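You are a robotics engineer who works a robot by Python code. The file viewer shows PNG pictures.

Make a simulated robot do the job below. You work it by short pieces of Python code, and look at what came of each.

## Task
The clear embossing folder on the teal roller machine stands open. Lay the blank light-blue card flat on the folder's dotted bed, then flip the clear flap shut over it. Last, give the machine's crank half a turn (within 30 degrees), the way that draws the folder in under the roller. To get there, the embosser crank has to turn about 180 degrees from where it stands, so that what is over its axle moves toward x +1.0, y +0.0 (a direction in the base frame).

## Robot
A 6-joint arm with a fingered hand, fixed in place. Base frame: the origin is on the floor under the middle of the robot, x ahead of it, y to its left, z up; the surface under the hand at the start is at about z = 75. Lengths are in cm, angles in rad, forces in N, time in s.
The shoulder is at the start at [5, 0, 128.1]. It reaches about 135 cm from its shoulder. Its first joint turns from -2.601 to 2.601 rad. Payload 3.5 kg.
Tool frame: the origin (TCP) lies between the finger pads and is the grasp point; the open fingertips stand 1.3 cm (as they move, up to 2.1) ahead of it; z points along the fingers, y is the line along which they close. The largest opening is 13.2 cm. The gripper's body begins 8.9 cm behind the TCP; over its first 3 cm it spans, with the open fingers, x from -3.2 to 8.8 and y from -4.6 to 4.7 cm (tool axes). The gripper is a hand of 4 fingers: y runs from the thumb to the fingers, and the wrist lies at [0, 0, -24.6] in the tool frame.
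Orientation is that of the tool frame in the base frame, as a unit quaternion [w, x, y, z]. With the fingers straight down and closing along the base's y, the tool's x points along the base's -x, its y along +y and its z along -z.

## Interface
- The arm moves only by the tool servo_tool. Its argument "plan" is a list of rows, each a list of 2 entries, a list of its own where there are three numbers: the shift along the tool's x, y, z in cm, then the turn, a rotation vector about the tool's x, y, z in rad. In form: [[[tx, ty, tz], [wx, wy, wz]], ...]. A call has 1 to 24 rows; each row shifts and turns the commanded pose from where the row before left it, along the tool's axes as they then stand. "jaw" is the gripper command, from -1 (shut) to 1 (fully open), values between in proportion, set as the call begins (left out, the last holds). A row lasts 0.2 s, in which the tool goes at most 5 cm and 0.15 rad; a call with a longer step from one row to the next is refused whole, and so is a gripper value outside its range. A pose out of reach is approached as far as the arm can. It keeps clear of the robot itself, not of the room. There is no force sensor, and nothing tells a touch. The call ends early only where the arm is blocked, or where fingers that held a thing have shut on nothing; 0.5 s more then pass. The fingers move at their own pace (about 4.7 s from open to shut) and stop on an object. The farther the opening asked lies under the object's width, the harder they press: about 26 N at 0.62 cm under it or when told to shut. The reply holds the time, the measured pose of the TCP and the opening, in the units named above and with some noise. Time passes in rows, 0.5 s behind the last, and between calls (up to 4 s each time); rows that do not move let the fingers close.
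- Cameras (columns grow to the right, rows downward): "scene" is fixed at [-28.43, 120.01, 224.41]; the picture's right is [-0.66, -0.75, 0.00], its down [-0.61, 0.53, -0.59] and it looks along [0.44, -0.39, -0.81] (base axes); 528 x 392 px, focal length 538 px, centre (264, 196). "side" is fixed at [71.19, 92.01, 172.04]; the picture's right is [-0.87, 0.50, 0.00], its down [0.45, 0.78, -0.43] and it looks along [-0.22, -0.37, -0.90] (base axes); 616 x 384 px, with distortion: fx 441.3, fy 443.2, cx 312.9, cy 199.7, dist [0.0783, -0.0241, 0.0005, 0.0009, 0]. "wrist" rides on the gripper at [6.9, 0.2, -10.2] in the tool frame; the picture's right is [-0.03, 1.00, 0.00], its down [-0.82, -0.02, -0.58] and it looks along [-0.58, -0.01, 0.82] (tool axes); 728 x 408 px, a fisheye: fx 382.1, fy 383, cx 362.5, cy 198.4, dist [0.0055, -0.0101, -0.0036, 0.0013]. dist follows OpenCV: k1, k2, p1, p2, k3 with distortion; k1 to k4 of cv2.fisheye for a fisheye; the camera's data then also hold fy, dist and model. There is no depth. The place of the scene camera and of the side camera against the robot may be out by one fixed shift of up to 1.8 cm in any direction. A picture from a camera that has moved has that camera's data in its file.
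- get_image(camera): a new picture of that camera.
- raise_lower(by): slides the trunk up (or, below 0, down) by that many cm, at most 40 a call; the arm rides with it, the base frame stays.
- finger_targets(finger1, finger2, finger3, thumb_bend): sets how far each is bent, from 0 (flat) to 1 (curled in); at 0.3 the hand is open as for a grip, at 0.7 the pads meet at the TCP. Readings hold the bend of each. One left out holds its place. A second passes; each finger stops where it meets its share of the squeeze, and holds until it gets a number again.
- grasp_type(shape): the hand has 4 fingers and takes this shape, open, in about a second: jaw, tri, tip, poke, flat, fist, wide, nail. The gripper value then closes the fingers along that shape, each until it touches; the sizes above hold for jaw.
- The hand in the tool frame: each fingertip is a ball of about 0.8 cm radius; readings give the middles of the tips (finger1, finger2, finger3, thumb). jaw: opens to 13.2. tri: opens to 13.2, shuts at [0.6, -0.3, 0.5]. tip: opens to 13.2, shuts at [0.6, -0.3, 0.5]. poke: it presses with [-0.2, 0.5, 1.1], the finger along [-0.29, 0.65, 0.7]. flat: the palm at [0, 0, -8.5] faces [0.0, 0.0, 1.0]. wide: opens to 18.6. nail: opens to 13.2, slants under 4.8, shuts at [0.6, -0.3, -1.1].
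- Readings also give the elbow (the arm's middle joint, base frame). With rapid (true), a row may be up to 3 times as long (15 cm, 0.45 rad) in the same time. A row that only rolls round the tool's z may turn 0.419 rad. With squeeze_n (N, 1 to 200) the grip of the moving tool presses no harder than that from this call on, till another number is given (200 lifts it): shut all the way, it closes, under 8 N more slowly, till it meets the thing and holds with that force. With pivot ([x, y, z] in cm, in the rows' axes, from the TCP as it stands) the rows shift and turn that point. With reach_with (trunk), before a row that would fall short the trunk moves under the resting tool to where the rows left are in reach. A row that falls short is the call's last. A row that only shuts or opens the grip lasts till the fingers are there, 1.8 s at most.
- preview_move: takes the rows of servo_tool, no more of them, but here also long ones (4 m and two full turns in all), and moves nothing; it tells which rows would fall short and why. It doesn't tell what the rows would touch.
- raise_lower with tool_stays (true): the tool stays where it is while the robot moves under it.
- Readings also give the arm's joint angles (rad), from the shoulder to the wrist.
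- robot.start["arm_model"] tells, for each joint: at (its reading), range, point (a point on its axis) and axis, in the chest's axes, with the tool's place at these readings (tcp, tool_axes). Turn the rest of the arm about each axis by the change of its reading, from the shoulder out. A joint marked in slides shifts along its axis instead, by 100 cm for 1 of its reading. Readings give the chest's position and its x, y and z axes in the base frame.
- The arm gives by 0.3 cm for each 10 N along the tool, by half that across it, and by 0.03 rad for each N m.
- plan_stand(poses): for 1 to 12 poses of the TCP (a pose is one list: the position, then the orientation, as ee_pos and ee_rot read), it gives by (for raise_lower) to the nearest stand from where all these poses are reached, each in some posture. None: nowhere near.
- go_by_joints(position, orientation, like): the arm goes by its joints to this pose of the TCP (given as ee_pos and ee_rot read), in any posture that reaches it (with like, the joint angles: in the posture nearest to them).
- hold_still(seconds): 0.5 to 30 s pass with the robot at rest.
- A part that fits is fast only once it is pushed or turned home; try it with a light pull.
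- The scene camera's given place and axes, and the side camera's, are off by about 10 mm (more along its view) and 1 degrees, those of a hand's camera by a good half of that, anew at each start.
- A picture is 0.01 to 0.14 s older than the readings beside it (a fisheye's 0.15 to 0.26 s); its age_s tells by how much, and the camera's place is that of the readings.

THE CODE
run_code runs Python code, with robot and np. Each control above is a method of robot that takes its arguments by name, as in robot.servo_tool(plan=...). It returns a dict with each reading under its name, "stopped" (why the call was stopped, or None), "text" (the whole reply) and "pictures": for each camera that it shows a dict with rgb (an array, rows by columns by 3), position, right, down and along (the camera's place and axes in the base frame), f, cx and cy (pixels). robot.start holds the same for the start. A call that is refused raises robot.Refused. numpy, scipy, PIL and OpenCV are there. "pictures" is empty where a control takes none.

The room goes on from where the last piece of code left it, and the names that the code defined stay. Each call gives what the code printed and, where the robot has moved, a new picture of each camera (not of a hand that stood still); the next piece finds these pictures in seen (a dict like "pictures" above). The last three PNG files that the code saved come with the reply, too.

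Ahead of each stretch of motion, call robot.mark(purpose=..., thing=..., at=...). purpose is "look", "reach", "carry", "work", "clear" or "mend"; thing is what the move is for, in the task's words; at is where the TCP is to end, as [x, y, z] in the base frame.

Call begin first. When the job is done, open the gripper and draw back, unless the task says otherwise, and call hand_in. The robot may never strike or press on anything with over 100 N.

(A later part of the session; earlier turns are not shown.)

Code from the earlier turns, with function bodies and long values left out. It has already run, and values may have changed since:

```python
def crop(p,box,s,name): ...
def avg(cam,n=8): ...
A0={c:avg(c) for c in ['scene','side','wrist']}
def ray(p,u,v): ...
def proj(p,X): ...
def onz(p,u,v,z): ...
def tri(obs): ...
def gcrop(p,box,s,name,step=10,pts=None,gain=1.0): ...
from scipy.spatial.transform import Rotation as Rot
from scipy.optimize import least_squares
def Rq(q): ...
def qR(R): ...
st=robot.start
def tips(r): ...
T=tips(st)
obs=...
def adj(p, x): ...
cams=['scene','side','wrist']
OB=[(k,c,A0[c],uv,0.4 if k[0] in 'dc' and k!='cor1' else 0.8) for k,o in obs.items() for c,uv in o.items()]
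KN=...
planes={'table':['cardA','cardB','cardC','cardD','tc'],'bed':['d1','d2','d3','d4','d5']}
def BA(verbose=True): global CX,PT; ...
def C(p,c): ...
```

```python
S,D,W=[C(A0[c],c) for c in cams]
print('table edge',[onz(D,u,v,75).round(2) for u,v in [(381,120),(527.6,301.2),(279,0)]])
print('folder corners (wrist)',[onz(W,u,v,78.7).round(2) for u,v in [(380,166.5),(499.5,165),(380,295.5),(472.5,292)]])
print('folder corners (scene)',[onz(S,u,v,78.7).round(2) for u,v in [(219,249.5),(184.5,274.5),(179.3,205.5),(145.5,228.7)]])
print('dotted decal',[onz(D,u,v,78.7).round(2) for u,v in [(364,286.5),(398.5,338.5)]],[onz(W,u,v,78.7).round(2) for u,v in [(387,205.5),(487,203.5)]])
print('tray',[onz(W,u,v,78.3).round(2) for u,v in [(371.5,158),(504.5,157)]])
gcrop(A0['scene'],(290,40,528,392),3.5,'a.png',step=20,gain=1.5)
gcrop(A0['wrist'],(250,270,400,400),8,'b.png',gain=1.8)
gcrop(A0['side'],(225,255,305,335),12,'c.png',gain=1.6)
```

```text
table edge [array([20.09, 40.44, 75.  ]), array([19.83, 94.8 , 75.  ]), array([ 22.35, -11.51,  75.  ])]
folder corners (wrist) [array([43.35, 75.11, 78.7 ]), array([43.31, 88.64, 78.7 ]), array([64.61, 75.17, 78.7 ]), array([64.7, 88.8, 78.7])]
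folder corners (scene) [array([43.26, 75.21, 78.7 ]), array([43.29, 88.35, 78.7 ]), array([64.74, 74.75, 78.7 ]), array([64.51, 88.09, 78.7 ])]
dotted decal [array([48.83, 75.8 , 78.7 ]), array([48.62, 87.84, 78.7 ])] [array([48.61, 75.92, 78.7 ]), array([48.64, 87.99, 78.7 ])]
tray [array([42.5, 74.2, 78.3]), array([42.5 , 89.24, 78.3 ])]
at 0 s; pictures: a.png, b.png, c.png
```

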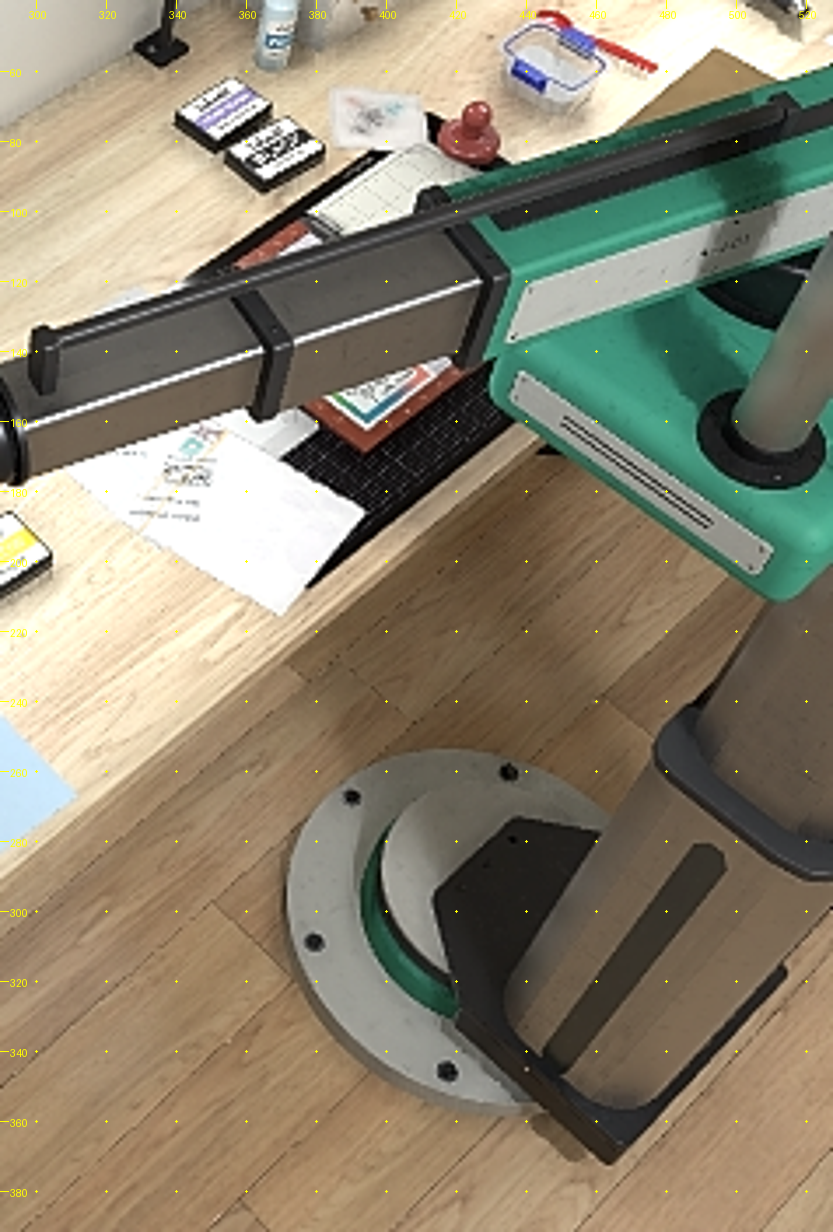

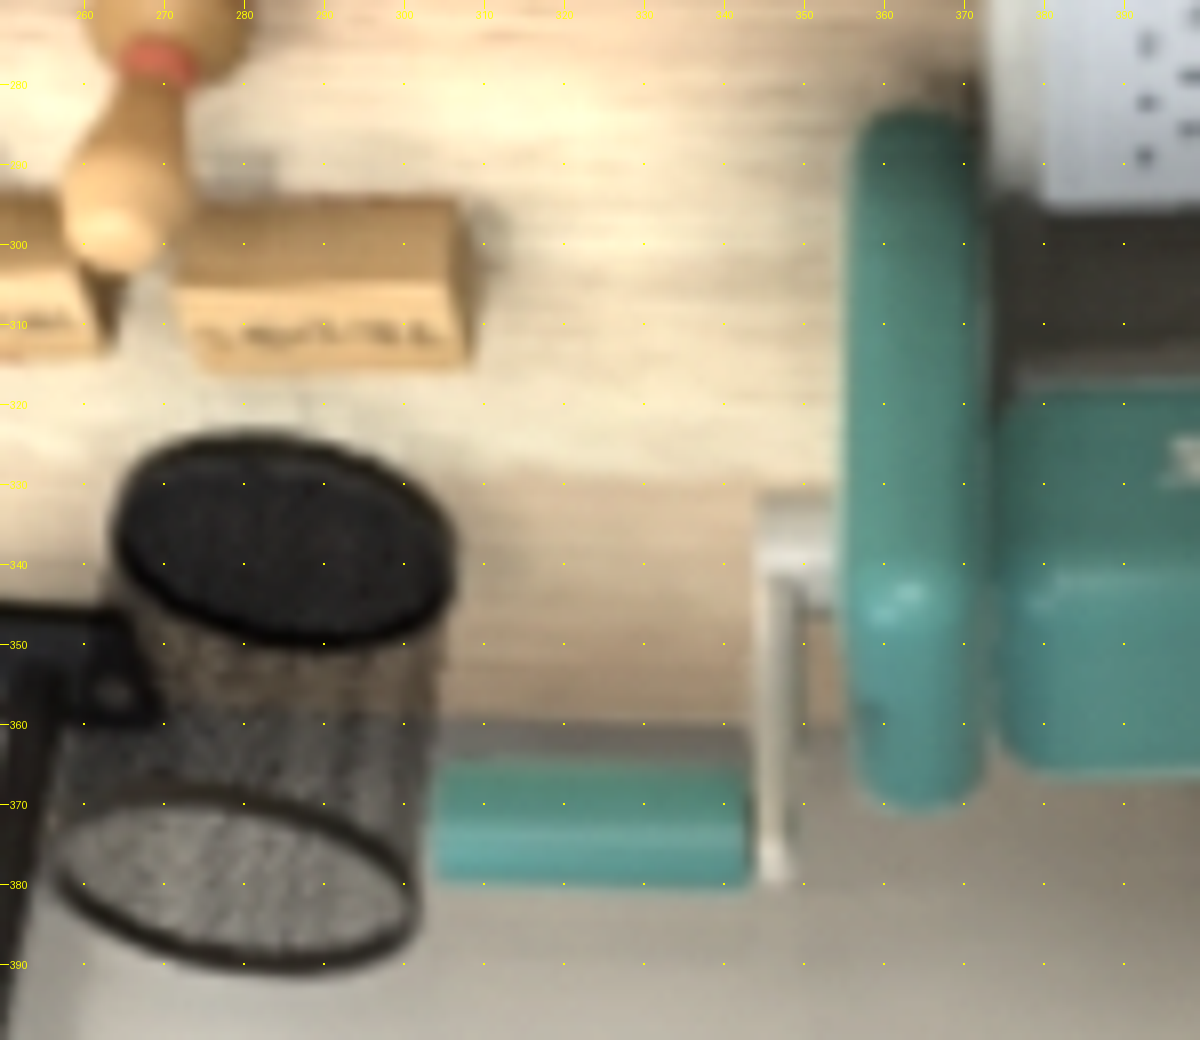

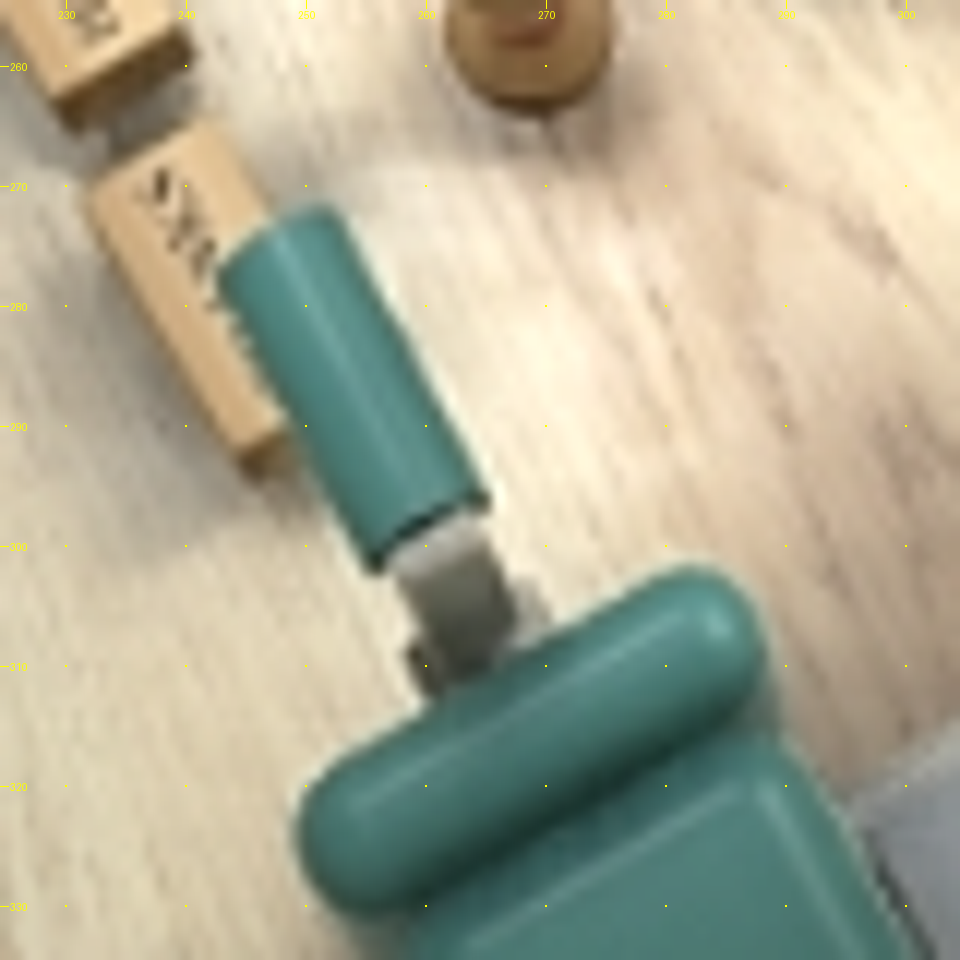

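```python
for z in (115,117,119): print(z,[onz(S,u,v,z).round(1) for u,v in [(431,143),(516,199),(506,164)]])
def ony(p,u,v,y):
    o,d=ray(p,u,v);return o+d*(y-o[1])/d[1]
def onx(p,u,v,x):
    o,d=ray(p,u,v);return o+d*(x-o[0])/d[0]
print('handle inner',tri([(D,260,298.5),(W,343.5,372.8),(S,179.7,170)]))
print('hub',tri([(D,263.3,305.5),(W,344,338.5)]))
print('block',tri([(D,244.5,292.3),(W,308.7,315.5),(S,194.5,180)]),onz(W,306.5,294.5,75))
print('cup',onz(D,191.7,295,75),onz(S,192,157,75.3))
def Rp(theta,yaw=0):
    # fingers point along +x, pitched down by theta; camera on the -y side
    t=np.radians(theta)
    z=np.array([np.cos(t),0,-np.sin(t)]);x=np.array([0,-1.,0]);y=np.cross(z,x)
    return Rot.from_euler('z',yaw,degrees=True).as_matrix()@np.stack([x,y,z],1)
def rows_from(poses,p0,R0):
    out=[]
    for p,R in poses:
        out.append([(R0.T@(np.array(p)-p0)).tolist(),Rot.from_matrix(R0.T@R).as_rotvec().tolist()]);p0,R0=np.array(p),R
    return out
def slerp(R0,R1,s): return R0@Rot.from_rotvec(s*Rot.from_matrix(R0.T@R1).as_rotvec()).as_matrix()
cp=np.array(st['ee_pos']);cR=Rq(st['ee_rot'])
print(robot.preview_move(plan=rows_from([((22,61.6,79),Rp(72,-3)),((18,61.8,75),Rp(28,-3)),((20,63,88),Rp(35,0)),((52,82,88),Rp(40,0)),((48,82,81),Rp(80,0))],cp,cR))['text'])
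```

```text
115 [array([ 13.8,  23.3, 115. ]), array([-11.7,  22. , 115. ]), array([ -3.6,  14.3, 115. ])]
117 [array([ 13. ,  25.1, 117. ]), array([-12. ,  23.8, 117. ]), array([ -4.1,  16.3, 117. ])]
119 [array([ 12.2,  26.9, 119. ]), array([-12.3,  25.6, 119. ]), array([ -4.5,  18.2, 119. ])]
handle inner (array([68.99511004, 69.90309084, 89.03464744]), [0.06, 0.17, 0.17])
hub (array([68.91322864, 69.86481178, 83.21393957]), [0.03, 0.03])
block (array([70.97183562, 63.98622327, 77.32122286]), [0.1, 0.12, 0.21]) [68.63069406 63.62036194 75.        ]
cup [81.03294108 57.95422924 75.        ] [81.06101999 57.89191998 75.3       ]
would fall short: row 1, 2, 3, 4, 5 (row 1: the arm can't take that pose from this posture; short by 28.2 cm and 1.536 rad; no clear posture reaches the last pose from here; with reach_with the robot looks for a place from which the rows are in reach)
fingertips at the last pose, as now bent (base frame): [[40.9, 80.2, 79.2], [40.9, 83.8, 79.2], [55.4, 83.8, 81.7], [55.4, 80.2, 81.7]]
at 0 s; pictures: scene, wrist, side
```

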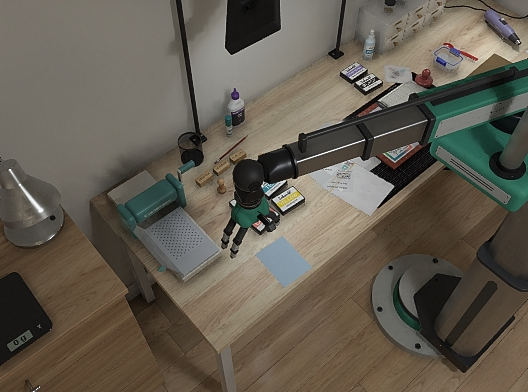

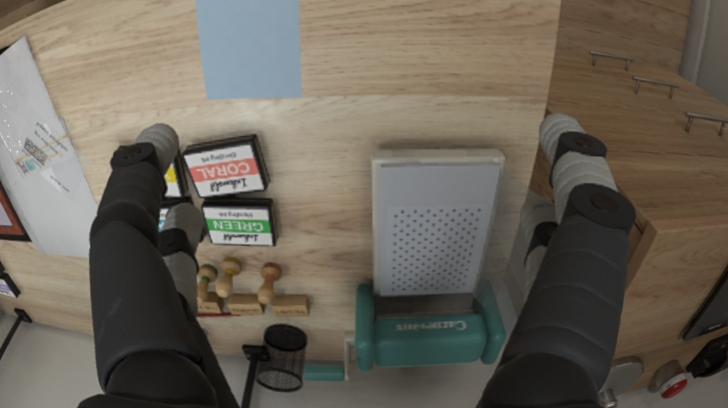

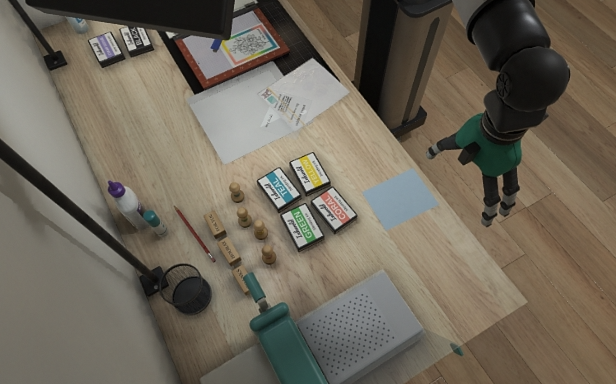

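```python
for d in (2,4,6,10,15,20,25):
    print(d,robot.preview_move(plan=[[[0,0,d],[0,0,0]]])['text'].split('\n')[0])
print('up',robot.preview_move(plan=[[[0,0,-2],[0,0,0]]])['text'].split('\n')[0])
print('yaw',robot.preview_move(plan=rows_from([(cp,Rp(90))],cp,cR))['text'].split('\n')[0])
print('xy',robot.preview_move(plan=rows_from([((22,61.6,103.46),Rp(90))],cp,cR))['text'].split('\n')[0])
print('pitch',robot.preview_move(plan=rows_from([((22,61.6,103.46),Rp(72))],cp,cR))['text'].split('\n')[0])
for p,R in [((22,61.6,79),Rp(72,-3)),((18,61.8,75),Rp(28,-3)),((20,63,88),Rp(35,0)),((52,82,88),Rp(40,0)),((48,82,81),Rp(80,0)),((74.8,67,83),Rp(90))]:
    print(p,robot.plan_stand(poses=[list(p)+qR(R)])['text'])
```

```text
2 would fall short: row 1 (row 1: the arm can't take that pose from this posture; short by 2.0 cm and 0.0 rad; no clear posture reaches the last pose from here; with reach_with the robot looks for a place from which the rows are in reach)
4 would fall short: row 1 (row 1: the arm can't take that pose from this posture; short by 3.9 cm and 0.0 rad; no clear posture reaches the last pose from here; with reach_with the robot looks for a place from which the rows are in reach)
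6 would fall short: row 1 (row 1: the arm can't take that pose from this posture; short by 6.0 cm and 0.0 rad; no clear posture reaches the last pose from here; with reach_with the robot looks for a place from which the rows are in reach)
10 would fall short: row 1 (row 1: the arm can't take that pose from this posture; short by 9.9 cm and 0.0 rad; the last pose is in reach with the trunk moved by -10.0 cm; with reach_with the robot looks for a place from which the rows are in reach)
15 would fall short: row 1 (row 1: the arm can't take that pose from this posture; short by 14.9 cm and 0.0 rad; the last pose is in reach with the trunk moved by -15.0 cm; with reach_with the robot looks for a place from which the rows are in reach)
20 would fall short: row 1 (row 1: the arm can't take that pose from this posture; short by 19.9 cm and 0.0 rad; the last pose is in reach with the trunk moved by -20.0 cm; with reach_with the robot looks for a place from which the rows are in reach)
25 would fall short: row 1 (row 1: the arm can't take that pose from this posture; short by 24.9 cm and 0.0 rad; the last pose is in reach with the trunk moved by -25.0 cm; with reach_with the robot looks for a place from which the rows are in reach)
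up would fall short: row 1 (row 1: the arm can't take that pose from this posture; short by 2.0 cm and 0.0 rad; no clear posture reaches the last pose from here; with reach_with the robot looks for a place from which the rows are in reach)
yaw every row is in reach
xy every row is in reach
pitch would fall short: row 1 (row 1: the arm can't take that pose from this posture; short by 8.5 cm and 0.977 rad; no clear posture reaches the last pose from here; it does with the tool turned by [0.0, 0.262, 0.0] rad about the base axes; with reach_with the robot looks for a place from which the rows are in reach)
(22, 61.6, 79) by: None
(18, 61.8, 75) by: None
(20, 63, 88) by: None
(52, 82, 88) by: None
(48, 82, 81) by: None
(74.8, 67, 83) by: None
at 0 s; pictures: scene, wrist, side
```

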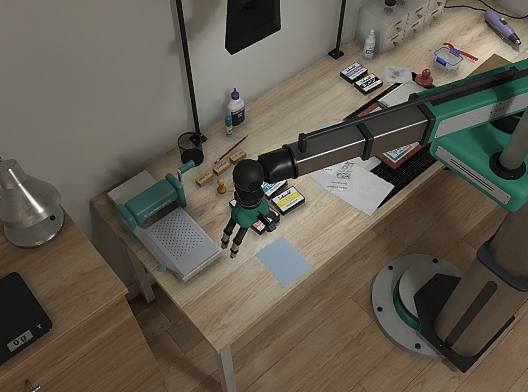

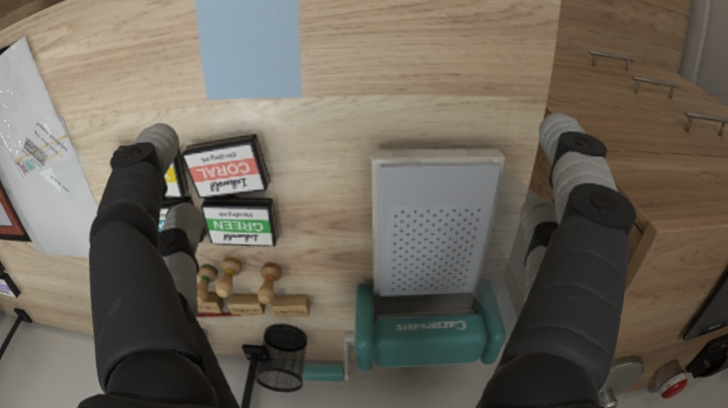

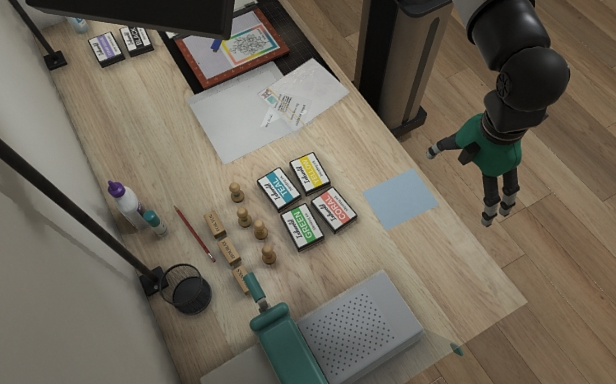

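```python
def ease(n,ramp=3):
    w=np.array([min(1,(i+.5)/ramp,(n-i-.5)/ramp) for i in range(n)]); return np.cumsum(w)/w.sum()
def show(r):
    global last
    last=r
    R=Rq(r['ee_rot'])
    print('t',r['time_s'],'stopped',r['stopped'],'pos',r['ee_pos'],'cmd',cp.round(2),'rot err',Rot.from_matrix(R@cR.T).as_rotvec().round(3))
    print(' grip',r['grip_width'],'bend',r['bend'],'q',r['joint angles'],'chest',r['chest position'])
    print(' tips tool',r['fingertips']);print(' tips base',tips(r).round(2).tolist())
def run(poses,**kw):
    global cp,cR
    r=robot.servo_tool(plan=rows_from(poses,cp,cR),**kw)
    cp,cR=np.array(poses[-1][0],float),poses[-1][1]
    show(r);return r
def line(p,R,n,ramp=3,p0=None,R0=None):
    p0=cp if p0 is None else np.array(p0,float);R0=cR if R0 is None else R0
    return [(p0+(np.array(p)-p0)*s,slerp(R0,R,s)) for s in ease(n,ramp)]
robot.mark(purpose='reach',thing='light-blue card',at=[21.5,61.8,75.6])
r=run(line((21.5,61.8,80.5),Rp(72,-2.8),15),jaw=-0.03)
print(r['text'])
```

```text
t 0.7 stopped None pos [29.55, 73.45, 103.45] cmd [21.5 61.8 80.5] rot err [ 0.25  0.24 -1.5 ]
 grip 10.32 bend [0.41, 0.41, 0.41, 0.37] q [-1.248, 0.0, 0.138, 0.157, 0.0, -1.571, -0.332] chest [0.0, 0.07, 128.08]
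 tips tool [[1.77, 5.51, 0.57], [-1.76, 5.46, 0.57], [-1.83, -5.38, 0.45], [1.69, -5.77, 0.48]]
 tips base [[27.74, 78.95, 102.88], [31.27, 78.92, 102.88], [31.42, 68.08, 103.0], [27.91, 67.67, 102.97]]
time_s: 0.7
ee_pos: [29.55, 73.45, 103.45]
ee_rot: [0.0, -0.004, 1.0, 0.0]
grip_width: 10.32
shape: jaw
bend: [0.41, 0.41, 0.41, 0.37]
fingertips: [[1.77, 5.51, 0.57], [-1.76, 5.46, 0.57], [-1.83, -5.38, 0.45], [1.69, -5.77, 0.48]]
joint angles: [-1.248, 0.0, 0.138, 0.157, 0.0, -1.571, -0.332]
elbow: [26.11, 63.92, 127.97]
out of reach, approached as far as the arm can: row 1 (row 1: the arm can't take that pose from this posture; short by 0.4 cm and 0.017 rad)
joints allow a turn about the tool's z of: [3.316, -2.618]
trunk travel left (down, up): [-94.6, 2.4]
chest position: [0.0, 0.07, 128.08]
chest axes: [[1.0, 0.0, 0.0], [0.0, 1.0, 0.0], [0.0, 0.0, 1.0]]
at 1 s; pictures: scene, wrist, side
```

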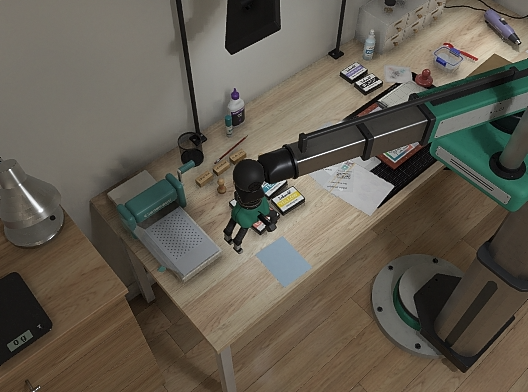

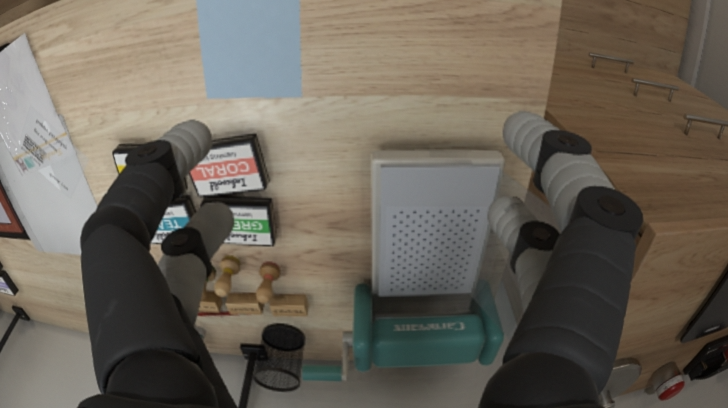

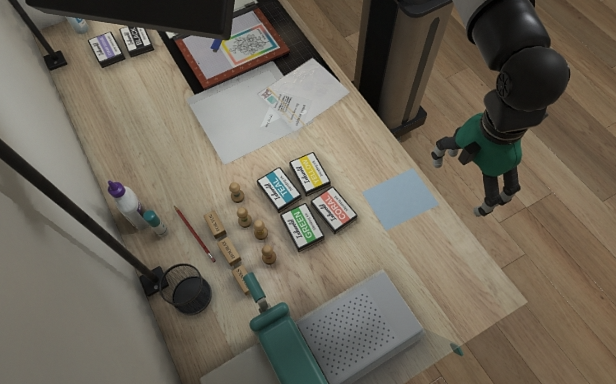

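```python
import re,json
def pv_tips(row):
    r=robot.preview_move(plan=[row]);t=r['text']
    m=re.search(r'base frame\): (\[\[.*\]\])',t);return np.array(json.loads(m.group(1)))
def cmdR():
    cols=[]
    for i in range(3):
        e=np.zeros(3);e[i]=390
        cols.append((pv_tips([e.tolist(),[0,0,0]])-pv_tips([(-e).tolist(),[0,0,0]])).mean(0)/780)
    U,_,Vt=np.linalg.svd(np.stack(cols,1));return U@Vt
Rn=cmdR();print(Rn.round(4));print(pv_tips([[0,0,0],[0,0,0]]))
L=24.63
cR=Rn;cp=np.array(last['ee_pos'])
def wr(p,R): return np.array(p)-L*R[:,2]
def tcp(w,R): return np.array(w)+L*R[:,2]
def wline(wxy,R,n,ramp=3,p0=None,R0=None):
    p0=cp if p0 is None else np.array(p0,float);R0=cR if R0 is None else R0
    w0=wr(p0,R0);w1=np.r_[wxy[:2],w0[2]];out=[]
    for s in ease(n,ramp):
        Rs=slerp(R0,R,s);out.append((tcp(w0+(w1-w0)*s,Rs),Rs))
    return out
def pv(poses): 
    t=robot.preview_move(plan=rows_from(poses,cp,cR))['text'];print(t);return t.startswith('every')
R1=Rp(38.5,-2.8)
w1=np.array([25.7,61.6,75.8])-R1@np.array([0,-5.85,L+.5]);print(w1)
pv(wline(w1,R1,18))
print(robot.get_image(camera='wrist').keys())
```

```text
Traceback (most recent call last):
  File "code10", line 12, in <module>
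    Rn=cmdR();print(Rn.round(4));print(pv_tips([[0,0,0],[0,0,0]]))
  File "code10", line 10, in cmdR
    cols.append((pv_tips([e.tolist(),[0,0,0]])-pv_tips([(-e).tolist(),[0,0,0]])).mean(0)/780)
                 ~~~~~~~^^^^^^^^^^^^^^^^^^^^^^
  File "code10", line 4, in pv_tips
    r=robot.preview_move(plan=[row]);t=r['text']
Refused: 390.0 is not a number from -150 to 150
at 1 s; pictures: none, as the robot has not moved
```

```python
def cmdR():
    cols=[]
    for i in range(3):
        e=np.zeros(3);e[i]=150
        cols.append((pv_tips([e.tolist(),[0,0,0]])-pv_tips([(-e).tolist(),[0,0,0]])).mean(0)/300)
    U,_,Vt=np.linalg.svd(np.stack(cols,1));return U@Vt
Rn=cmdR();print(Rn.round(4));print(pv_tips([[0,0,0],[0,0,0]]))
L=24.63
cR=Rn;cp=np.array(last['ee_pos'])
def wr(p,R): return np.array(p)-L*R[:,2]
def tcp(w,R): return np.array(w)+L*R[:,2]
def wline(wxy,R,n,ramp=3,p0=None,R0=None):
    p0=cp if p0 is None else np.array(p0,float);R0=cR if R0 is None else R0
    w0=wr(p0,R0);w1=np.r_[wxy[:2],w0[2]];out=[]
    for s in ease(n,ramp):
        Rs=slerp(R0,R,s);out.append((tcp(w0+(w1-w0)*s,Rs),Rs))
    return out
def pv(poses): 
    t=robot.preview_move(plan=rows_from(poses,cp,cR))['text'];print(t);return t.startswith('every')
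R1=Rp(38.5,-2.8)
w1=np.array([25.7,61.6,75.8])-R1@np.array([0,-5.85,L+.5]);print(w1)
pv(wline(w1,R1,18))
```

```text
[[-1.     -0.0077  0.0012]
 [-0.0077  1.     -0.0013]
 [-0.0012 -0.0013 -1.    ]]
[[ 27.8  77.5 102.9]
 [ 31.4  77.5 103. ]
 [ 31.4  69.5 103. ]
 [ 27.8  69.3 103. ]]
[ 2.41917373 62.73862236 86.8655351 ]
every row is in reach
fingertips at the last pose, as now bent (base frame): [[19.5, 60.2, 109.3], [19.7, 63.8, 109.3], [24.7, 63.5, 115.6], [24.6, 59.9, 115.7]]
at 1 s; pictures: scene, wrist, side
```

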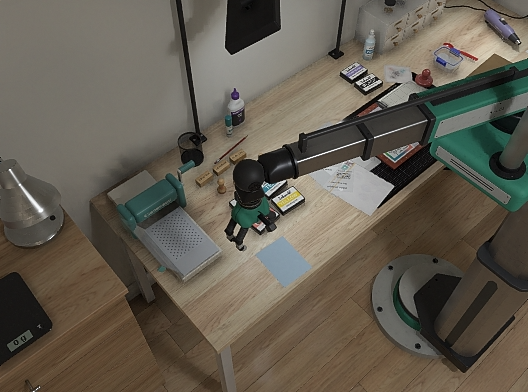

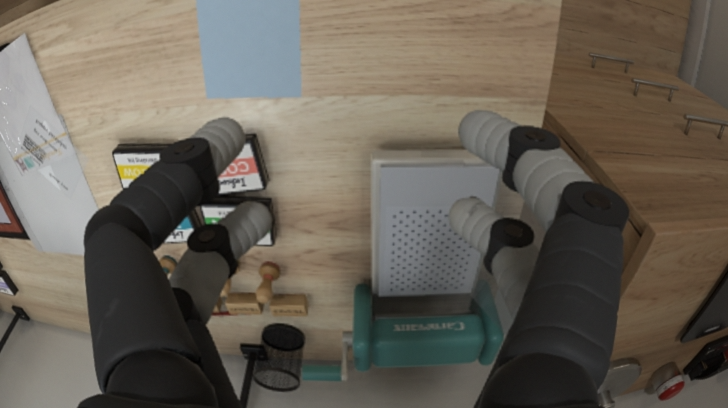

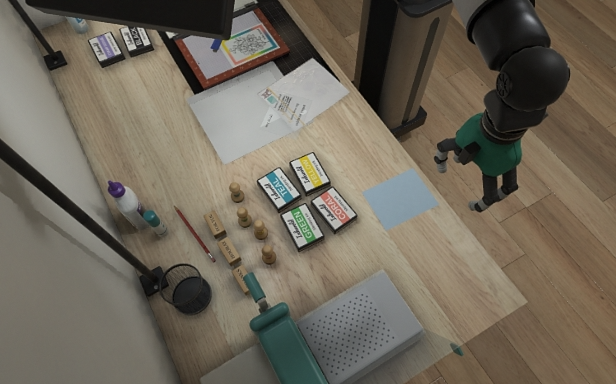

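```python
W1=avg('wrist',6)
gcrop(W1,(430,90,680,408),3.5,'a.png',step=20,gain=2.2)
gcrop(A0['wrist'],(430,90,680,408),3.5,'b.png',step=20,gain=2.2)
gcrop(W1,(60,90,310,408),3.5,'c.png',step=20,gain=2.5)
def toolcam(p,pos,R):
    q=dict(p);q['position']=R.T@(p['position']-np.array(pos))
    for k in('right','down','along'):q[k]=R.T@p[k]
    return q
WT=toolcam(W,st['ee_pos'],Rq(st['ee_rot']))
print(WT['position'])
for nm,pts in {'open':[((562,134),1.8),((582,143),2.7),((603,201),2.85)],'6.4':[((483,133),1.8),((544,138),2.7),((598,200),2.85)]}.items():
    print(nm,[onx(WT,*uv,x).round(2) for uv,x in pts])
```

```text
[  7.32671409   0.35870552 -10.96687911]
open [array([1.8 , 7.49, 0.67]), array([ 2.7 ,  6.77, -1.79]), array([ 2.85,  5.63, -4.92])]
6.4 [array([1.8 , 4.32, 0.58]), array([ 2.7 ,  5.54, -1.55]), array([ 2.85,  5.51, -4.88])]
at 1 s; pictures: a.png, b.png, c.png
```

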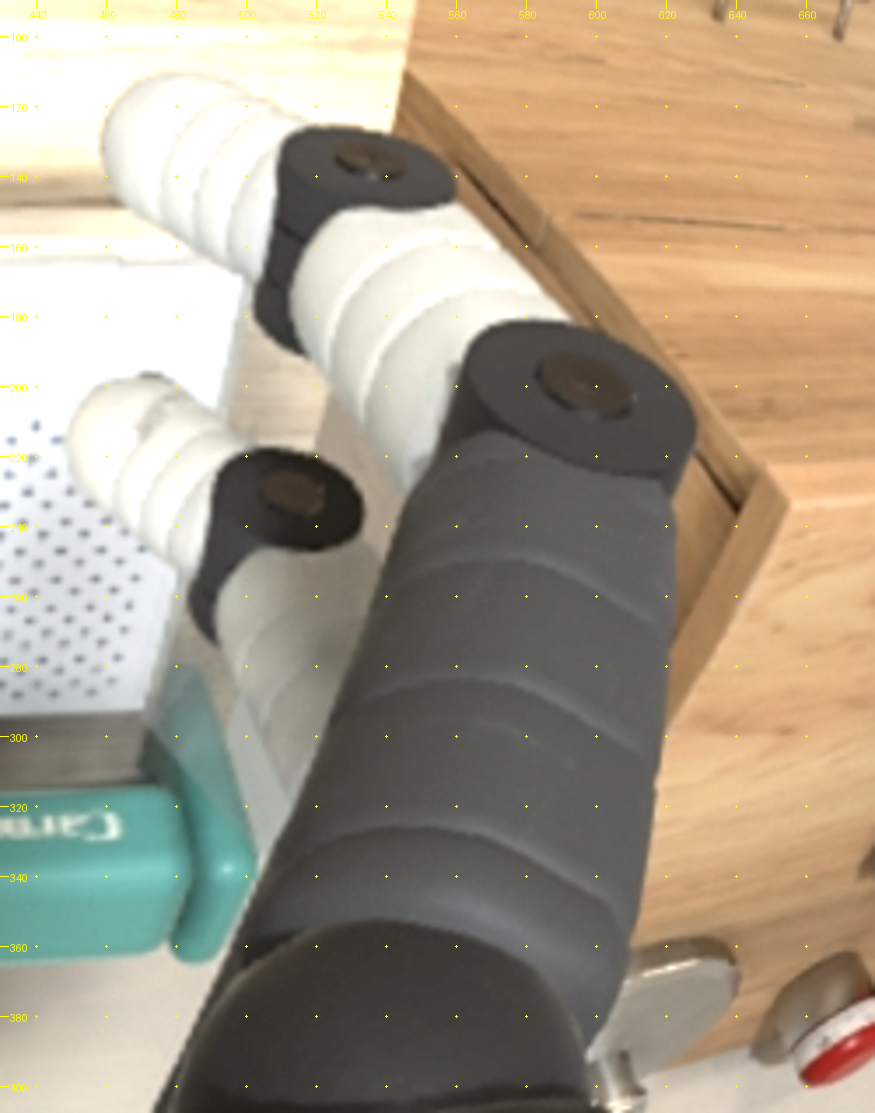

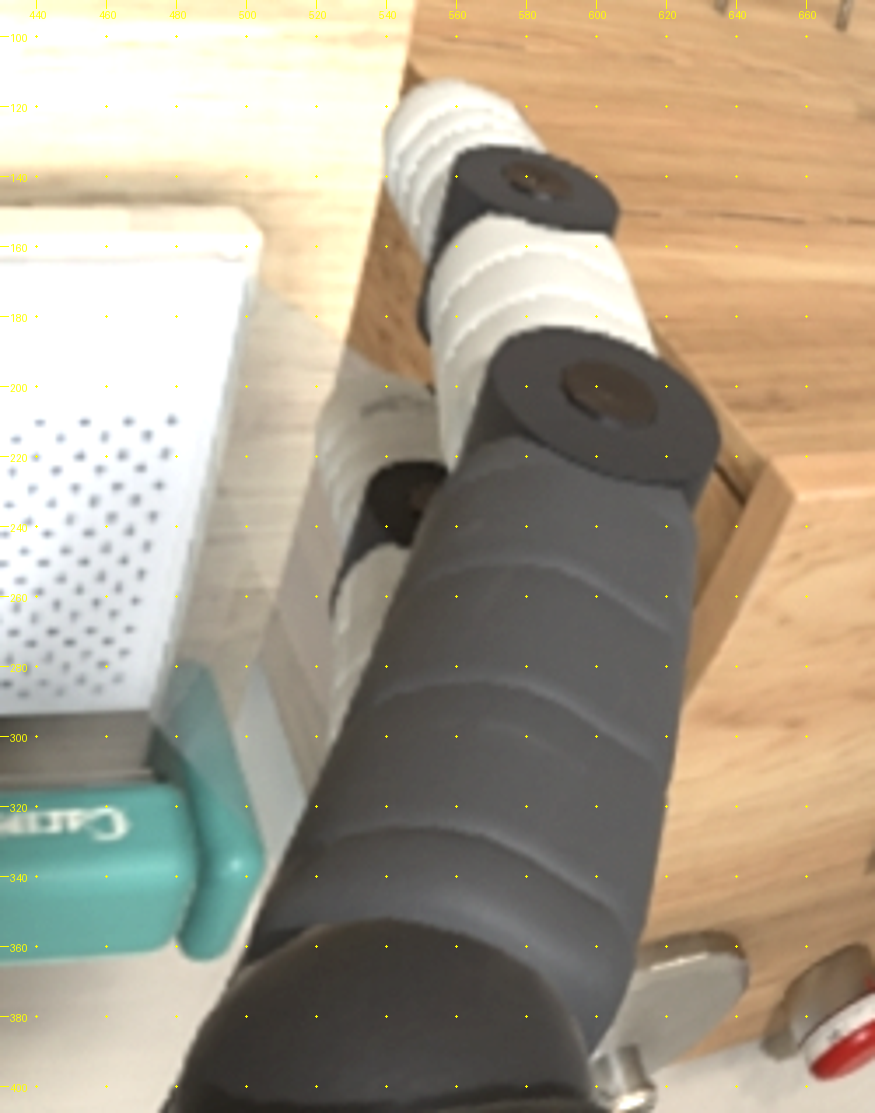

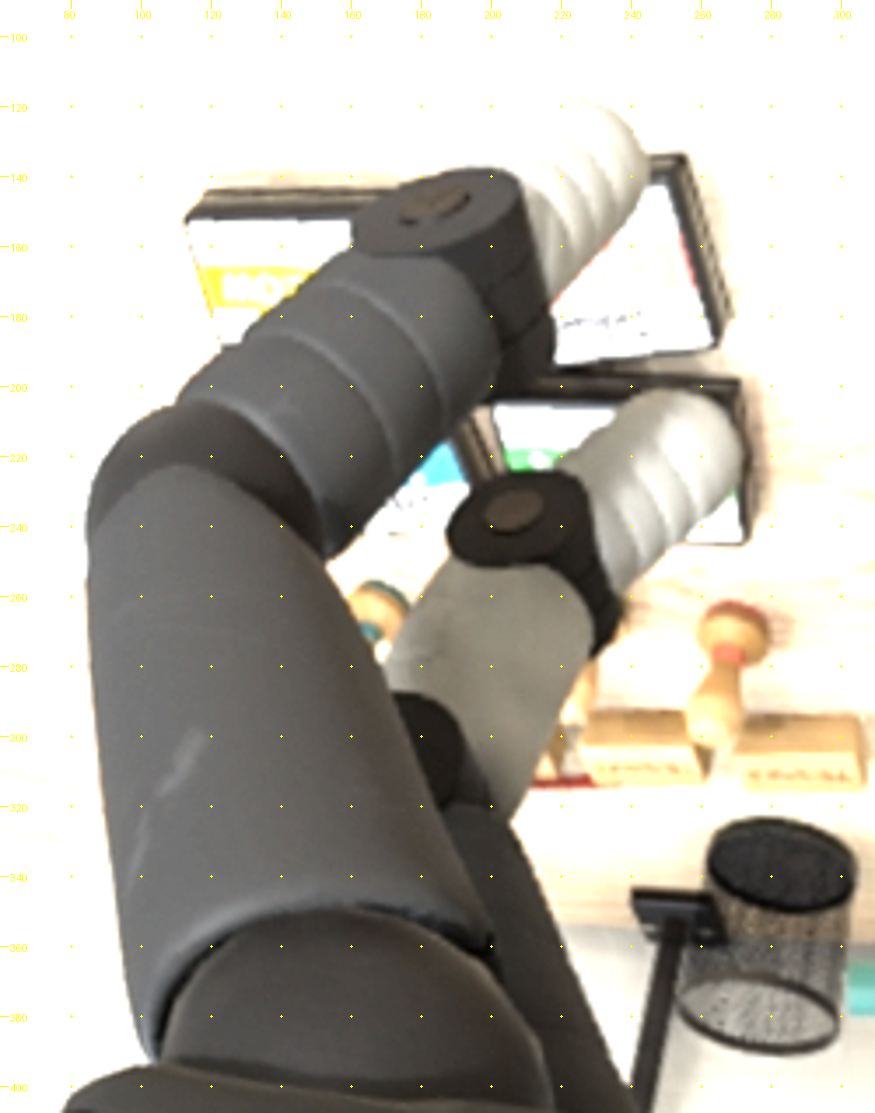

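```python
robot.mark(purpose='reach',thing='light-blue card',at=tcp(w1,R1).round(1).tolist())
r=run(wline(w1,R1,16),jaw=0.53)
assert 'out of reach' not in r['text'], r['text']
r_hi=r; A1={c:avg(c,4) for c in cams}
def lift(by,**kw):
    global cp
    r=robot.raise_lower(by=float(by),**kw)
    if not kw.get('tool_stays'): cp=cp+[0,0,by]
    show(r);return r
Tt=tips(r)
assert Tt[:2,0].max()<18.8
r=lift(-39.2);print(r['text']);r_lo=r
A2={c:avg(c,6) for c in cams}
```

```text
t 5.0 stopped None pos [21.64, 61.67, 112.62] cmd [ 21.67  61.8  112.75] rot err [-0.    -0.001  0.   ]
 grip 9.99 bend [0.39, 0.39, 0.39, 0.4] q [-1.613, 0.0, 0.065, 0.082, -0.899, -1.641, -1.515] chest [-0.2, 0.01, 127.91]
 tips tool [[1.77, 5.95, 0.58], [-1.83, 5.97, 0.57], [-1.76, -5.85, 0.49], [1.69, -5.77, 0.48]]
 tips base [[18.31, 60.06, 107.6], [18.47, 63.66, 107.59], [25.74, 63.23, 116.9], [25.52, 59.79, 116.84]]
t 9.9 stopped None pos [21.71, 61.82, 73.5] cmd [21.67 61.8  73.55] rot err [0.003 0.002 0.   ]
 grip 9.99 bend [0.39, 0.39, 0.39, 0.4] q [-1.613, 0.0, 0.065, 0.082, -0.895, -1.641, -1.513] chest [-0.01, -0.03, 88.91]
 tips tool [[1.77, 5.95, 0.58], [-1.83, 5.97, 0.57], [-1.76, -5.85, 0.49], [1.69, -5.77, 0.48]]
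 tips base [[18.37, 60.23, 68.48], [18.52, 63.82, 68.49], [25.82, 63.37, 77.77], [25.6, 59.93, 77.7]]
time_s: 9.9
ee_pos: [21.71, 61.82, 73.5]
ee_rot: [0.3, -0.621, 0.653, -0.313]
grip_width: 9.99
shape: jaw
bend: [0.39, 0.39, 0.39, 0.4]
fingertips: [[1.77, 5.95, 0.58], [-1.83, 5.97, 0.57], [-1.76, -5.85, 0.49], [1.69, -5.77, 0.48]]
joint angles: [-1.613, 0.0, 0.065, 0.082, -0.895, -1.641, -1.513]
elbow: [2.84, 52.9, 88.66]
trunk travel left (down, up): [-55.4, 41.6]
chest position: [-0.01, -0.03, 88.91]
chest axes: [[1.0, 0.0, 0.0], [0.0, 1.0, 0.0], [0.0, 0.0, 1.0]]
at 10 s; pictures: scene, wrist, side
```

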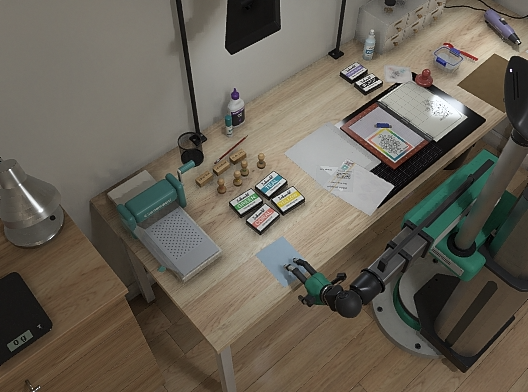

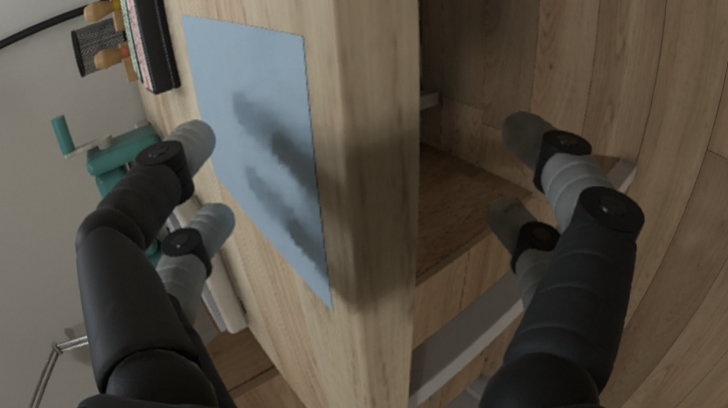

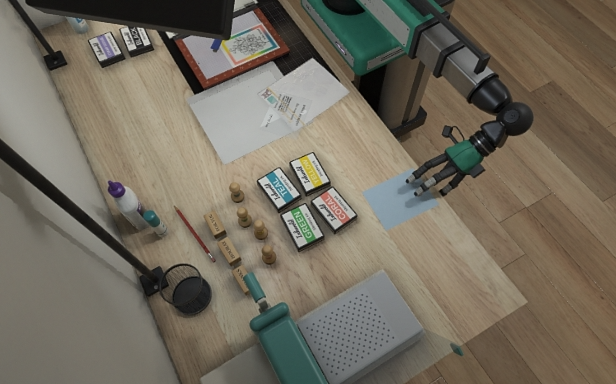

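```python
W2=C(A2['wrist'],'wrist')
pp=proj(W2,[PT[k] for k in ['cardA','cardB','cardC','cardD','hend']]);print(pp.round(1))
gcrop(A2['wrist'],(30,0,340,190),4,'a.png',step=10,gain=1.6,pts=pp)
gcrop(A2['wrist'],(280,250,400,350),8,'b.png',step=10,gain=1.9,pts=pp)
gcrop(A2['side'],(390,140,490,220),10,'c.png',step=10,gain=1.4,pts=proj(C(A2['side'],'side'),tips(r_lo)))
print(A2['wrist']['position'], np.array(r_lo['ee_pos'])+Rq(r_lo['ee_rot'])@[6.9,.2,-10.2])
```

```text
[[181.5  17.5]
 [216.  179.1]
 [305.8  38.3]
 [335.9 316.4]
 [ 56.8 119.4]]
[13.27 55.19 79.62] [13.28766032 55.30379981 79.68816042]
at 10 s; pictures: a.png, b.png, c.png
```

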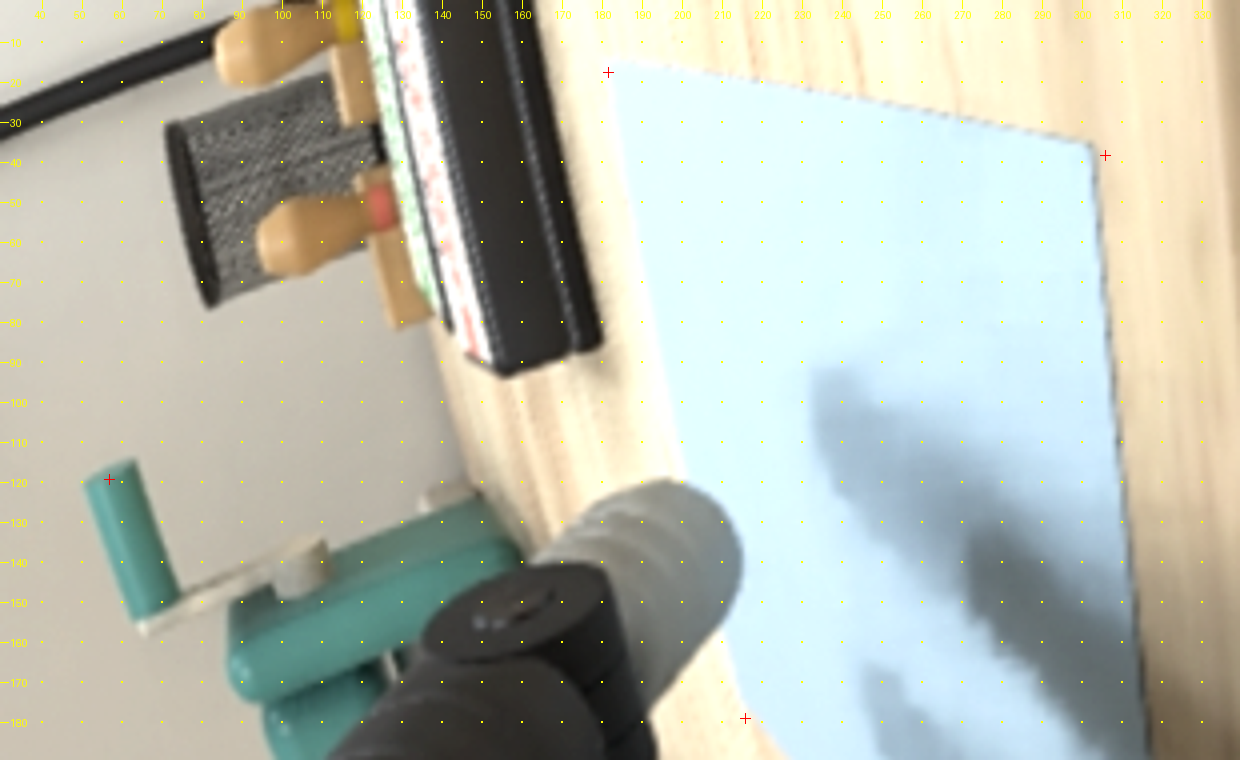

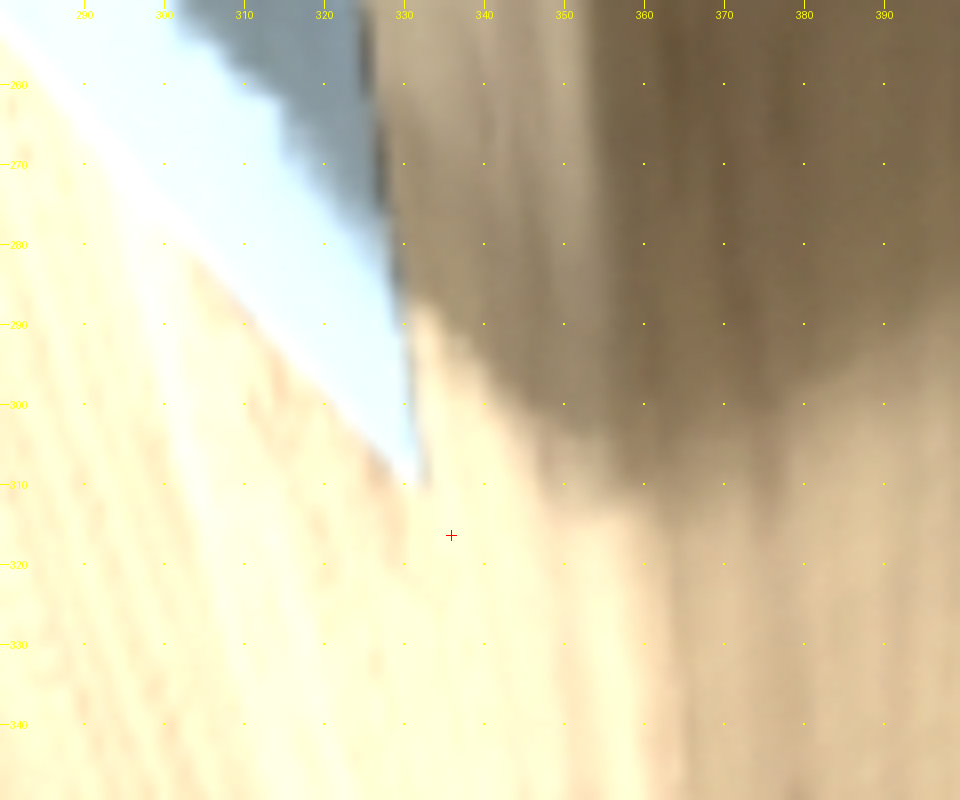

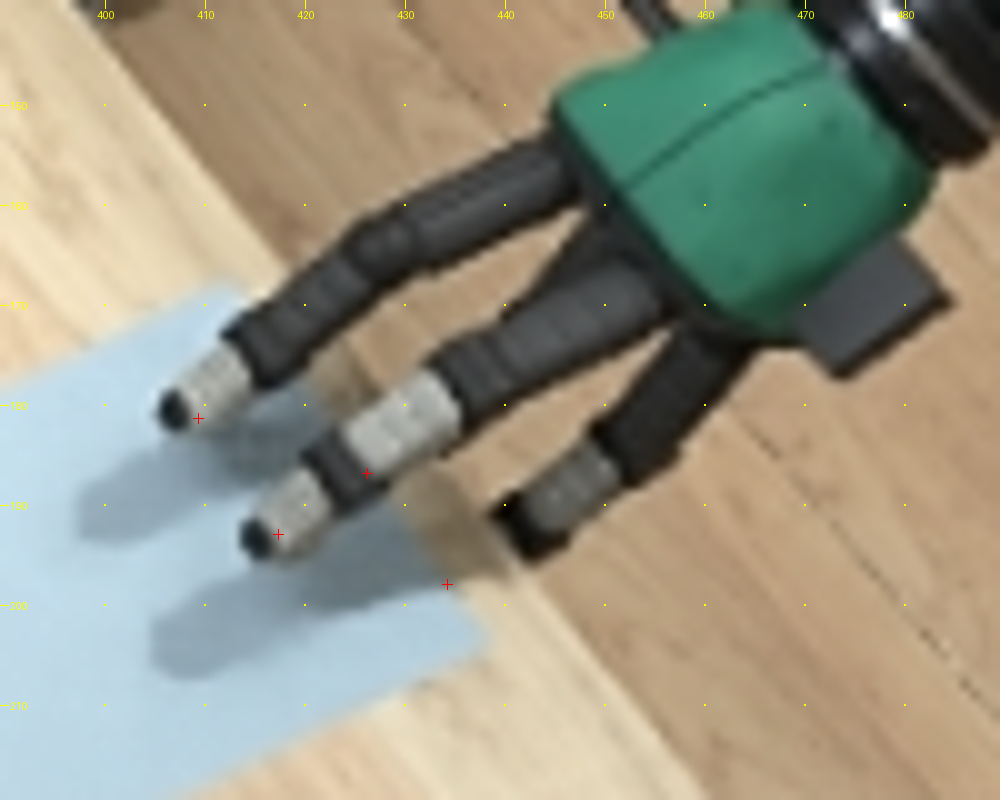

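```python
print([robot.get_image(camera='wrist')['pictures']['wrist']['position'] for i in range(3)])
w=A2['wrist']
OB+=[('cardA','wrist',w,(181.3,14.3),1),('cardC','wrist',w,(302.5,35.7),1.5),('cardD','wrist',w,(332.3,311.3),1.2),('cardB','wrist',w,(215.8,176),1),('hend','wrist',w,(57,117.3),.8),('peg','wrist',w,(103.5,58.5),1),
 ('hin','wrist',w,(68.3,152.2),1),('hin','wrist',A0['wrist'],(343.5,372.8),.7),('hin','side',A0['side'],(260,298.5),.8),('hin','scene',A0['scene'],(179.7,170),.8),
 ('hub','wrist',w,(102.5,135.8),1),('hub','wrist',A0['wrist'],(344,338.5),.7),('hub','side',A0['side'],(263.3,305.5),1)]
Tl=tips(r_lo)
KN+=[(Tl[3],'side',A2['side'],(408.8,180.0),.8),(Tl[2],'side',A2['side'],(417,192.5),.8)]
BA()
W2=C(A2['wrist'],'wrist')
print(onz(W2,353,255,PT['cardA'][2]),onz(W2,334,10,PT['cardA'][2]),onx(W2,418,100,20))
```

```text
[array([13.27, 55.19, 79.62]), array([13.27, 55.19, 79.62]), array([13.27, 55.19, 79.62])]
scene [ 0.379  0.654  0.328 -0.009 -0.001 -0.003]
side [ 0.881  0.05   1.782  0.006 -0.005  0.006]
wrist [ 0.18   0.033 -0.973 -0.003 -0.005 -0.001]
cardA [36.01 55.43 74.98] [0.1  0.08 0.11]
cardB [36.59 66.64 74.98] [0.08 0.08 0.11]
cardC [21.52 56.16 74.98] [0.12 0.09 0.11]
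cardD [22.12 67.39 74.99] [0.11 0.12 0.11]
cor1 [41.17 60.6  77.02] [0.16 0.15 0.3 ]
d1 [50.33 76.92 78.7 ] [0.12 0.13 0.13]
d2 [49.71 77.7  78.7 ] [0.12 0.13 0.13]
d3 [49.7  87.06 78.71] [0.13 0.15 0.13]
d4 [63.56 76.92 78.7 ] [0.17 0.18 0.13]
d5 [62.94 87.12 78.71] [0.18 0.19 0.13]
hend [69.18 64.59 89.03] [0.21 0.19 0.15]
hin [69.17 69.94 89.1 ] [0.22 0.2  0.16]
hub [69.18 69.82 83.33] [0.23 0.2  0.17]
peg [63.15 58.82 80.18] [0.22 0.17 0.16]
tab [43.82 94.59 89.73] [0.18 0.18 0.36]
tc [19.99 94.82 74.98] [0.21 0.2  0.11]
y1 [47.49 40.42 77.07] [0.24 0.33 0.52]
y2 [41.89 49.83 76.77] [0.21 0.27 0.48]
y3 [41.22 40.8  77.01] [0.23 0.31 0.5 ]
[ 0.5 -0.2 -0.3  0.1 -0.  -0.1 -0.1 -0.6 -0.3 -0.3  0.4 -0.3  0.1 -0.1
  0.1  0.3 -1.1 -0.4 -0.2 -0.5  0.3  0.6  0.2 -0.5  0.1  0.6  0.3 -0.2
 -0.3 -0.1  0.2 -0.1 -0.2  0.6 -0.4 -0.2  0.  -0.1 -0.2  0.6  0.3 -0.4
 -0.   0.7 -0.4 -0.4 -0.3  0.3 -0.2 -1.3  0.4 -0.6 -0.6  0.4 -0.1 -0.8
  1.2  0.  -0.3  0.3  0.1 -0.1 -0.2  0.1 -0.  -0.1 -0.   0.  -0.  -0.
  0.1 -0.1  0.   0.  -0.3 -0.3  0.2  0.5 -0.3 -0.1 -0.   0.  -0.  -0.
 -0.5  0.2 -0.1 -0.3 -0.2  0.3  0.  -0.1  0.5  0.1 -0.3 -0.1 -0.2  0.1
 -0.3  0.5  0.2 -0.1 -0.6  0.5  0.4  0.6  0.   0.9  0.6  0.5 -0.4  0.2
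  0.   0.   0.4 -0.1  0.8  0.2  0.   0.1  0.2 -0.6  1.   0.4 -0.1  0.4
 -0.2 -0.3  0.2 -0.4 -0.2 -0.6  1.6  1.4  1.3  0.2  0.3  0.6  0.2 -0.8
 -0.1 -0.2  0.8  0.   1.1  0.5 -0.4  0.5  0.5  0.1 -1.6 -0.5 -0.8 -0.2
 -0.1 -0.1  0.1  0.1 -0.  -0.2  0.   0.1 -0.2  0.3 -0. ]
[20.10192125 62.75868187 74.98046808] [19.94387042 55.44919866 74.98046808] [20.         58.35092476 72.26313212]
at 10 s; pictures: none, as the robot has not moved
```

```python
r=lift(-2.05)
```

```text
t 10.9 stopped None pos [21.62, 61.7, 71.46] cmd [21.67 61.8  71.5 ] rot err [ 0.001  0.002 -0.001]
 grip 10.07 bend [0.39, 0.39, 0.39, 0.4] q [-1.613, 0.0, 0.065, 0.082, -0.897, -1.641, -1.513] chest [0.1, 0.01, 86.77]
 tips tool [[1.77, 5.95, 0.58], [-1.83, 5.97, 0.57], [-1.76, -5.85, 0.49], [1.82, -5.87, 0.56]]
 tips base [[18.28, 60.1, 66.45], [18.44, 63.69, 66.44], [25.74, 63.25, 75.73], [25.62, 59.68, 75.7]]
at 11 s; pictures: scene, wrist, side
```

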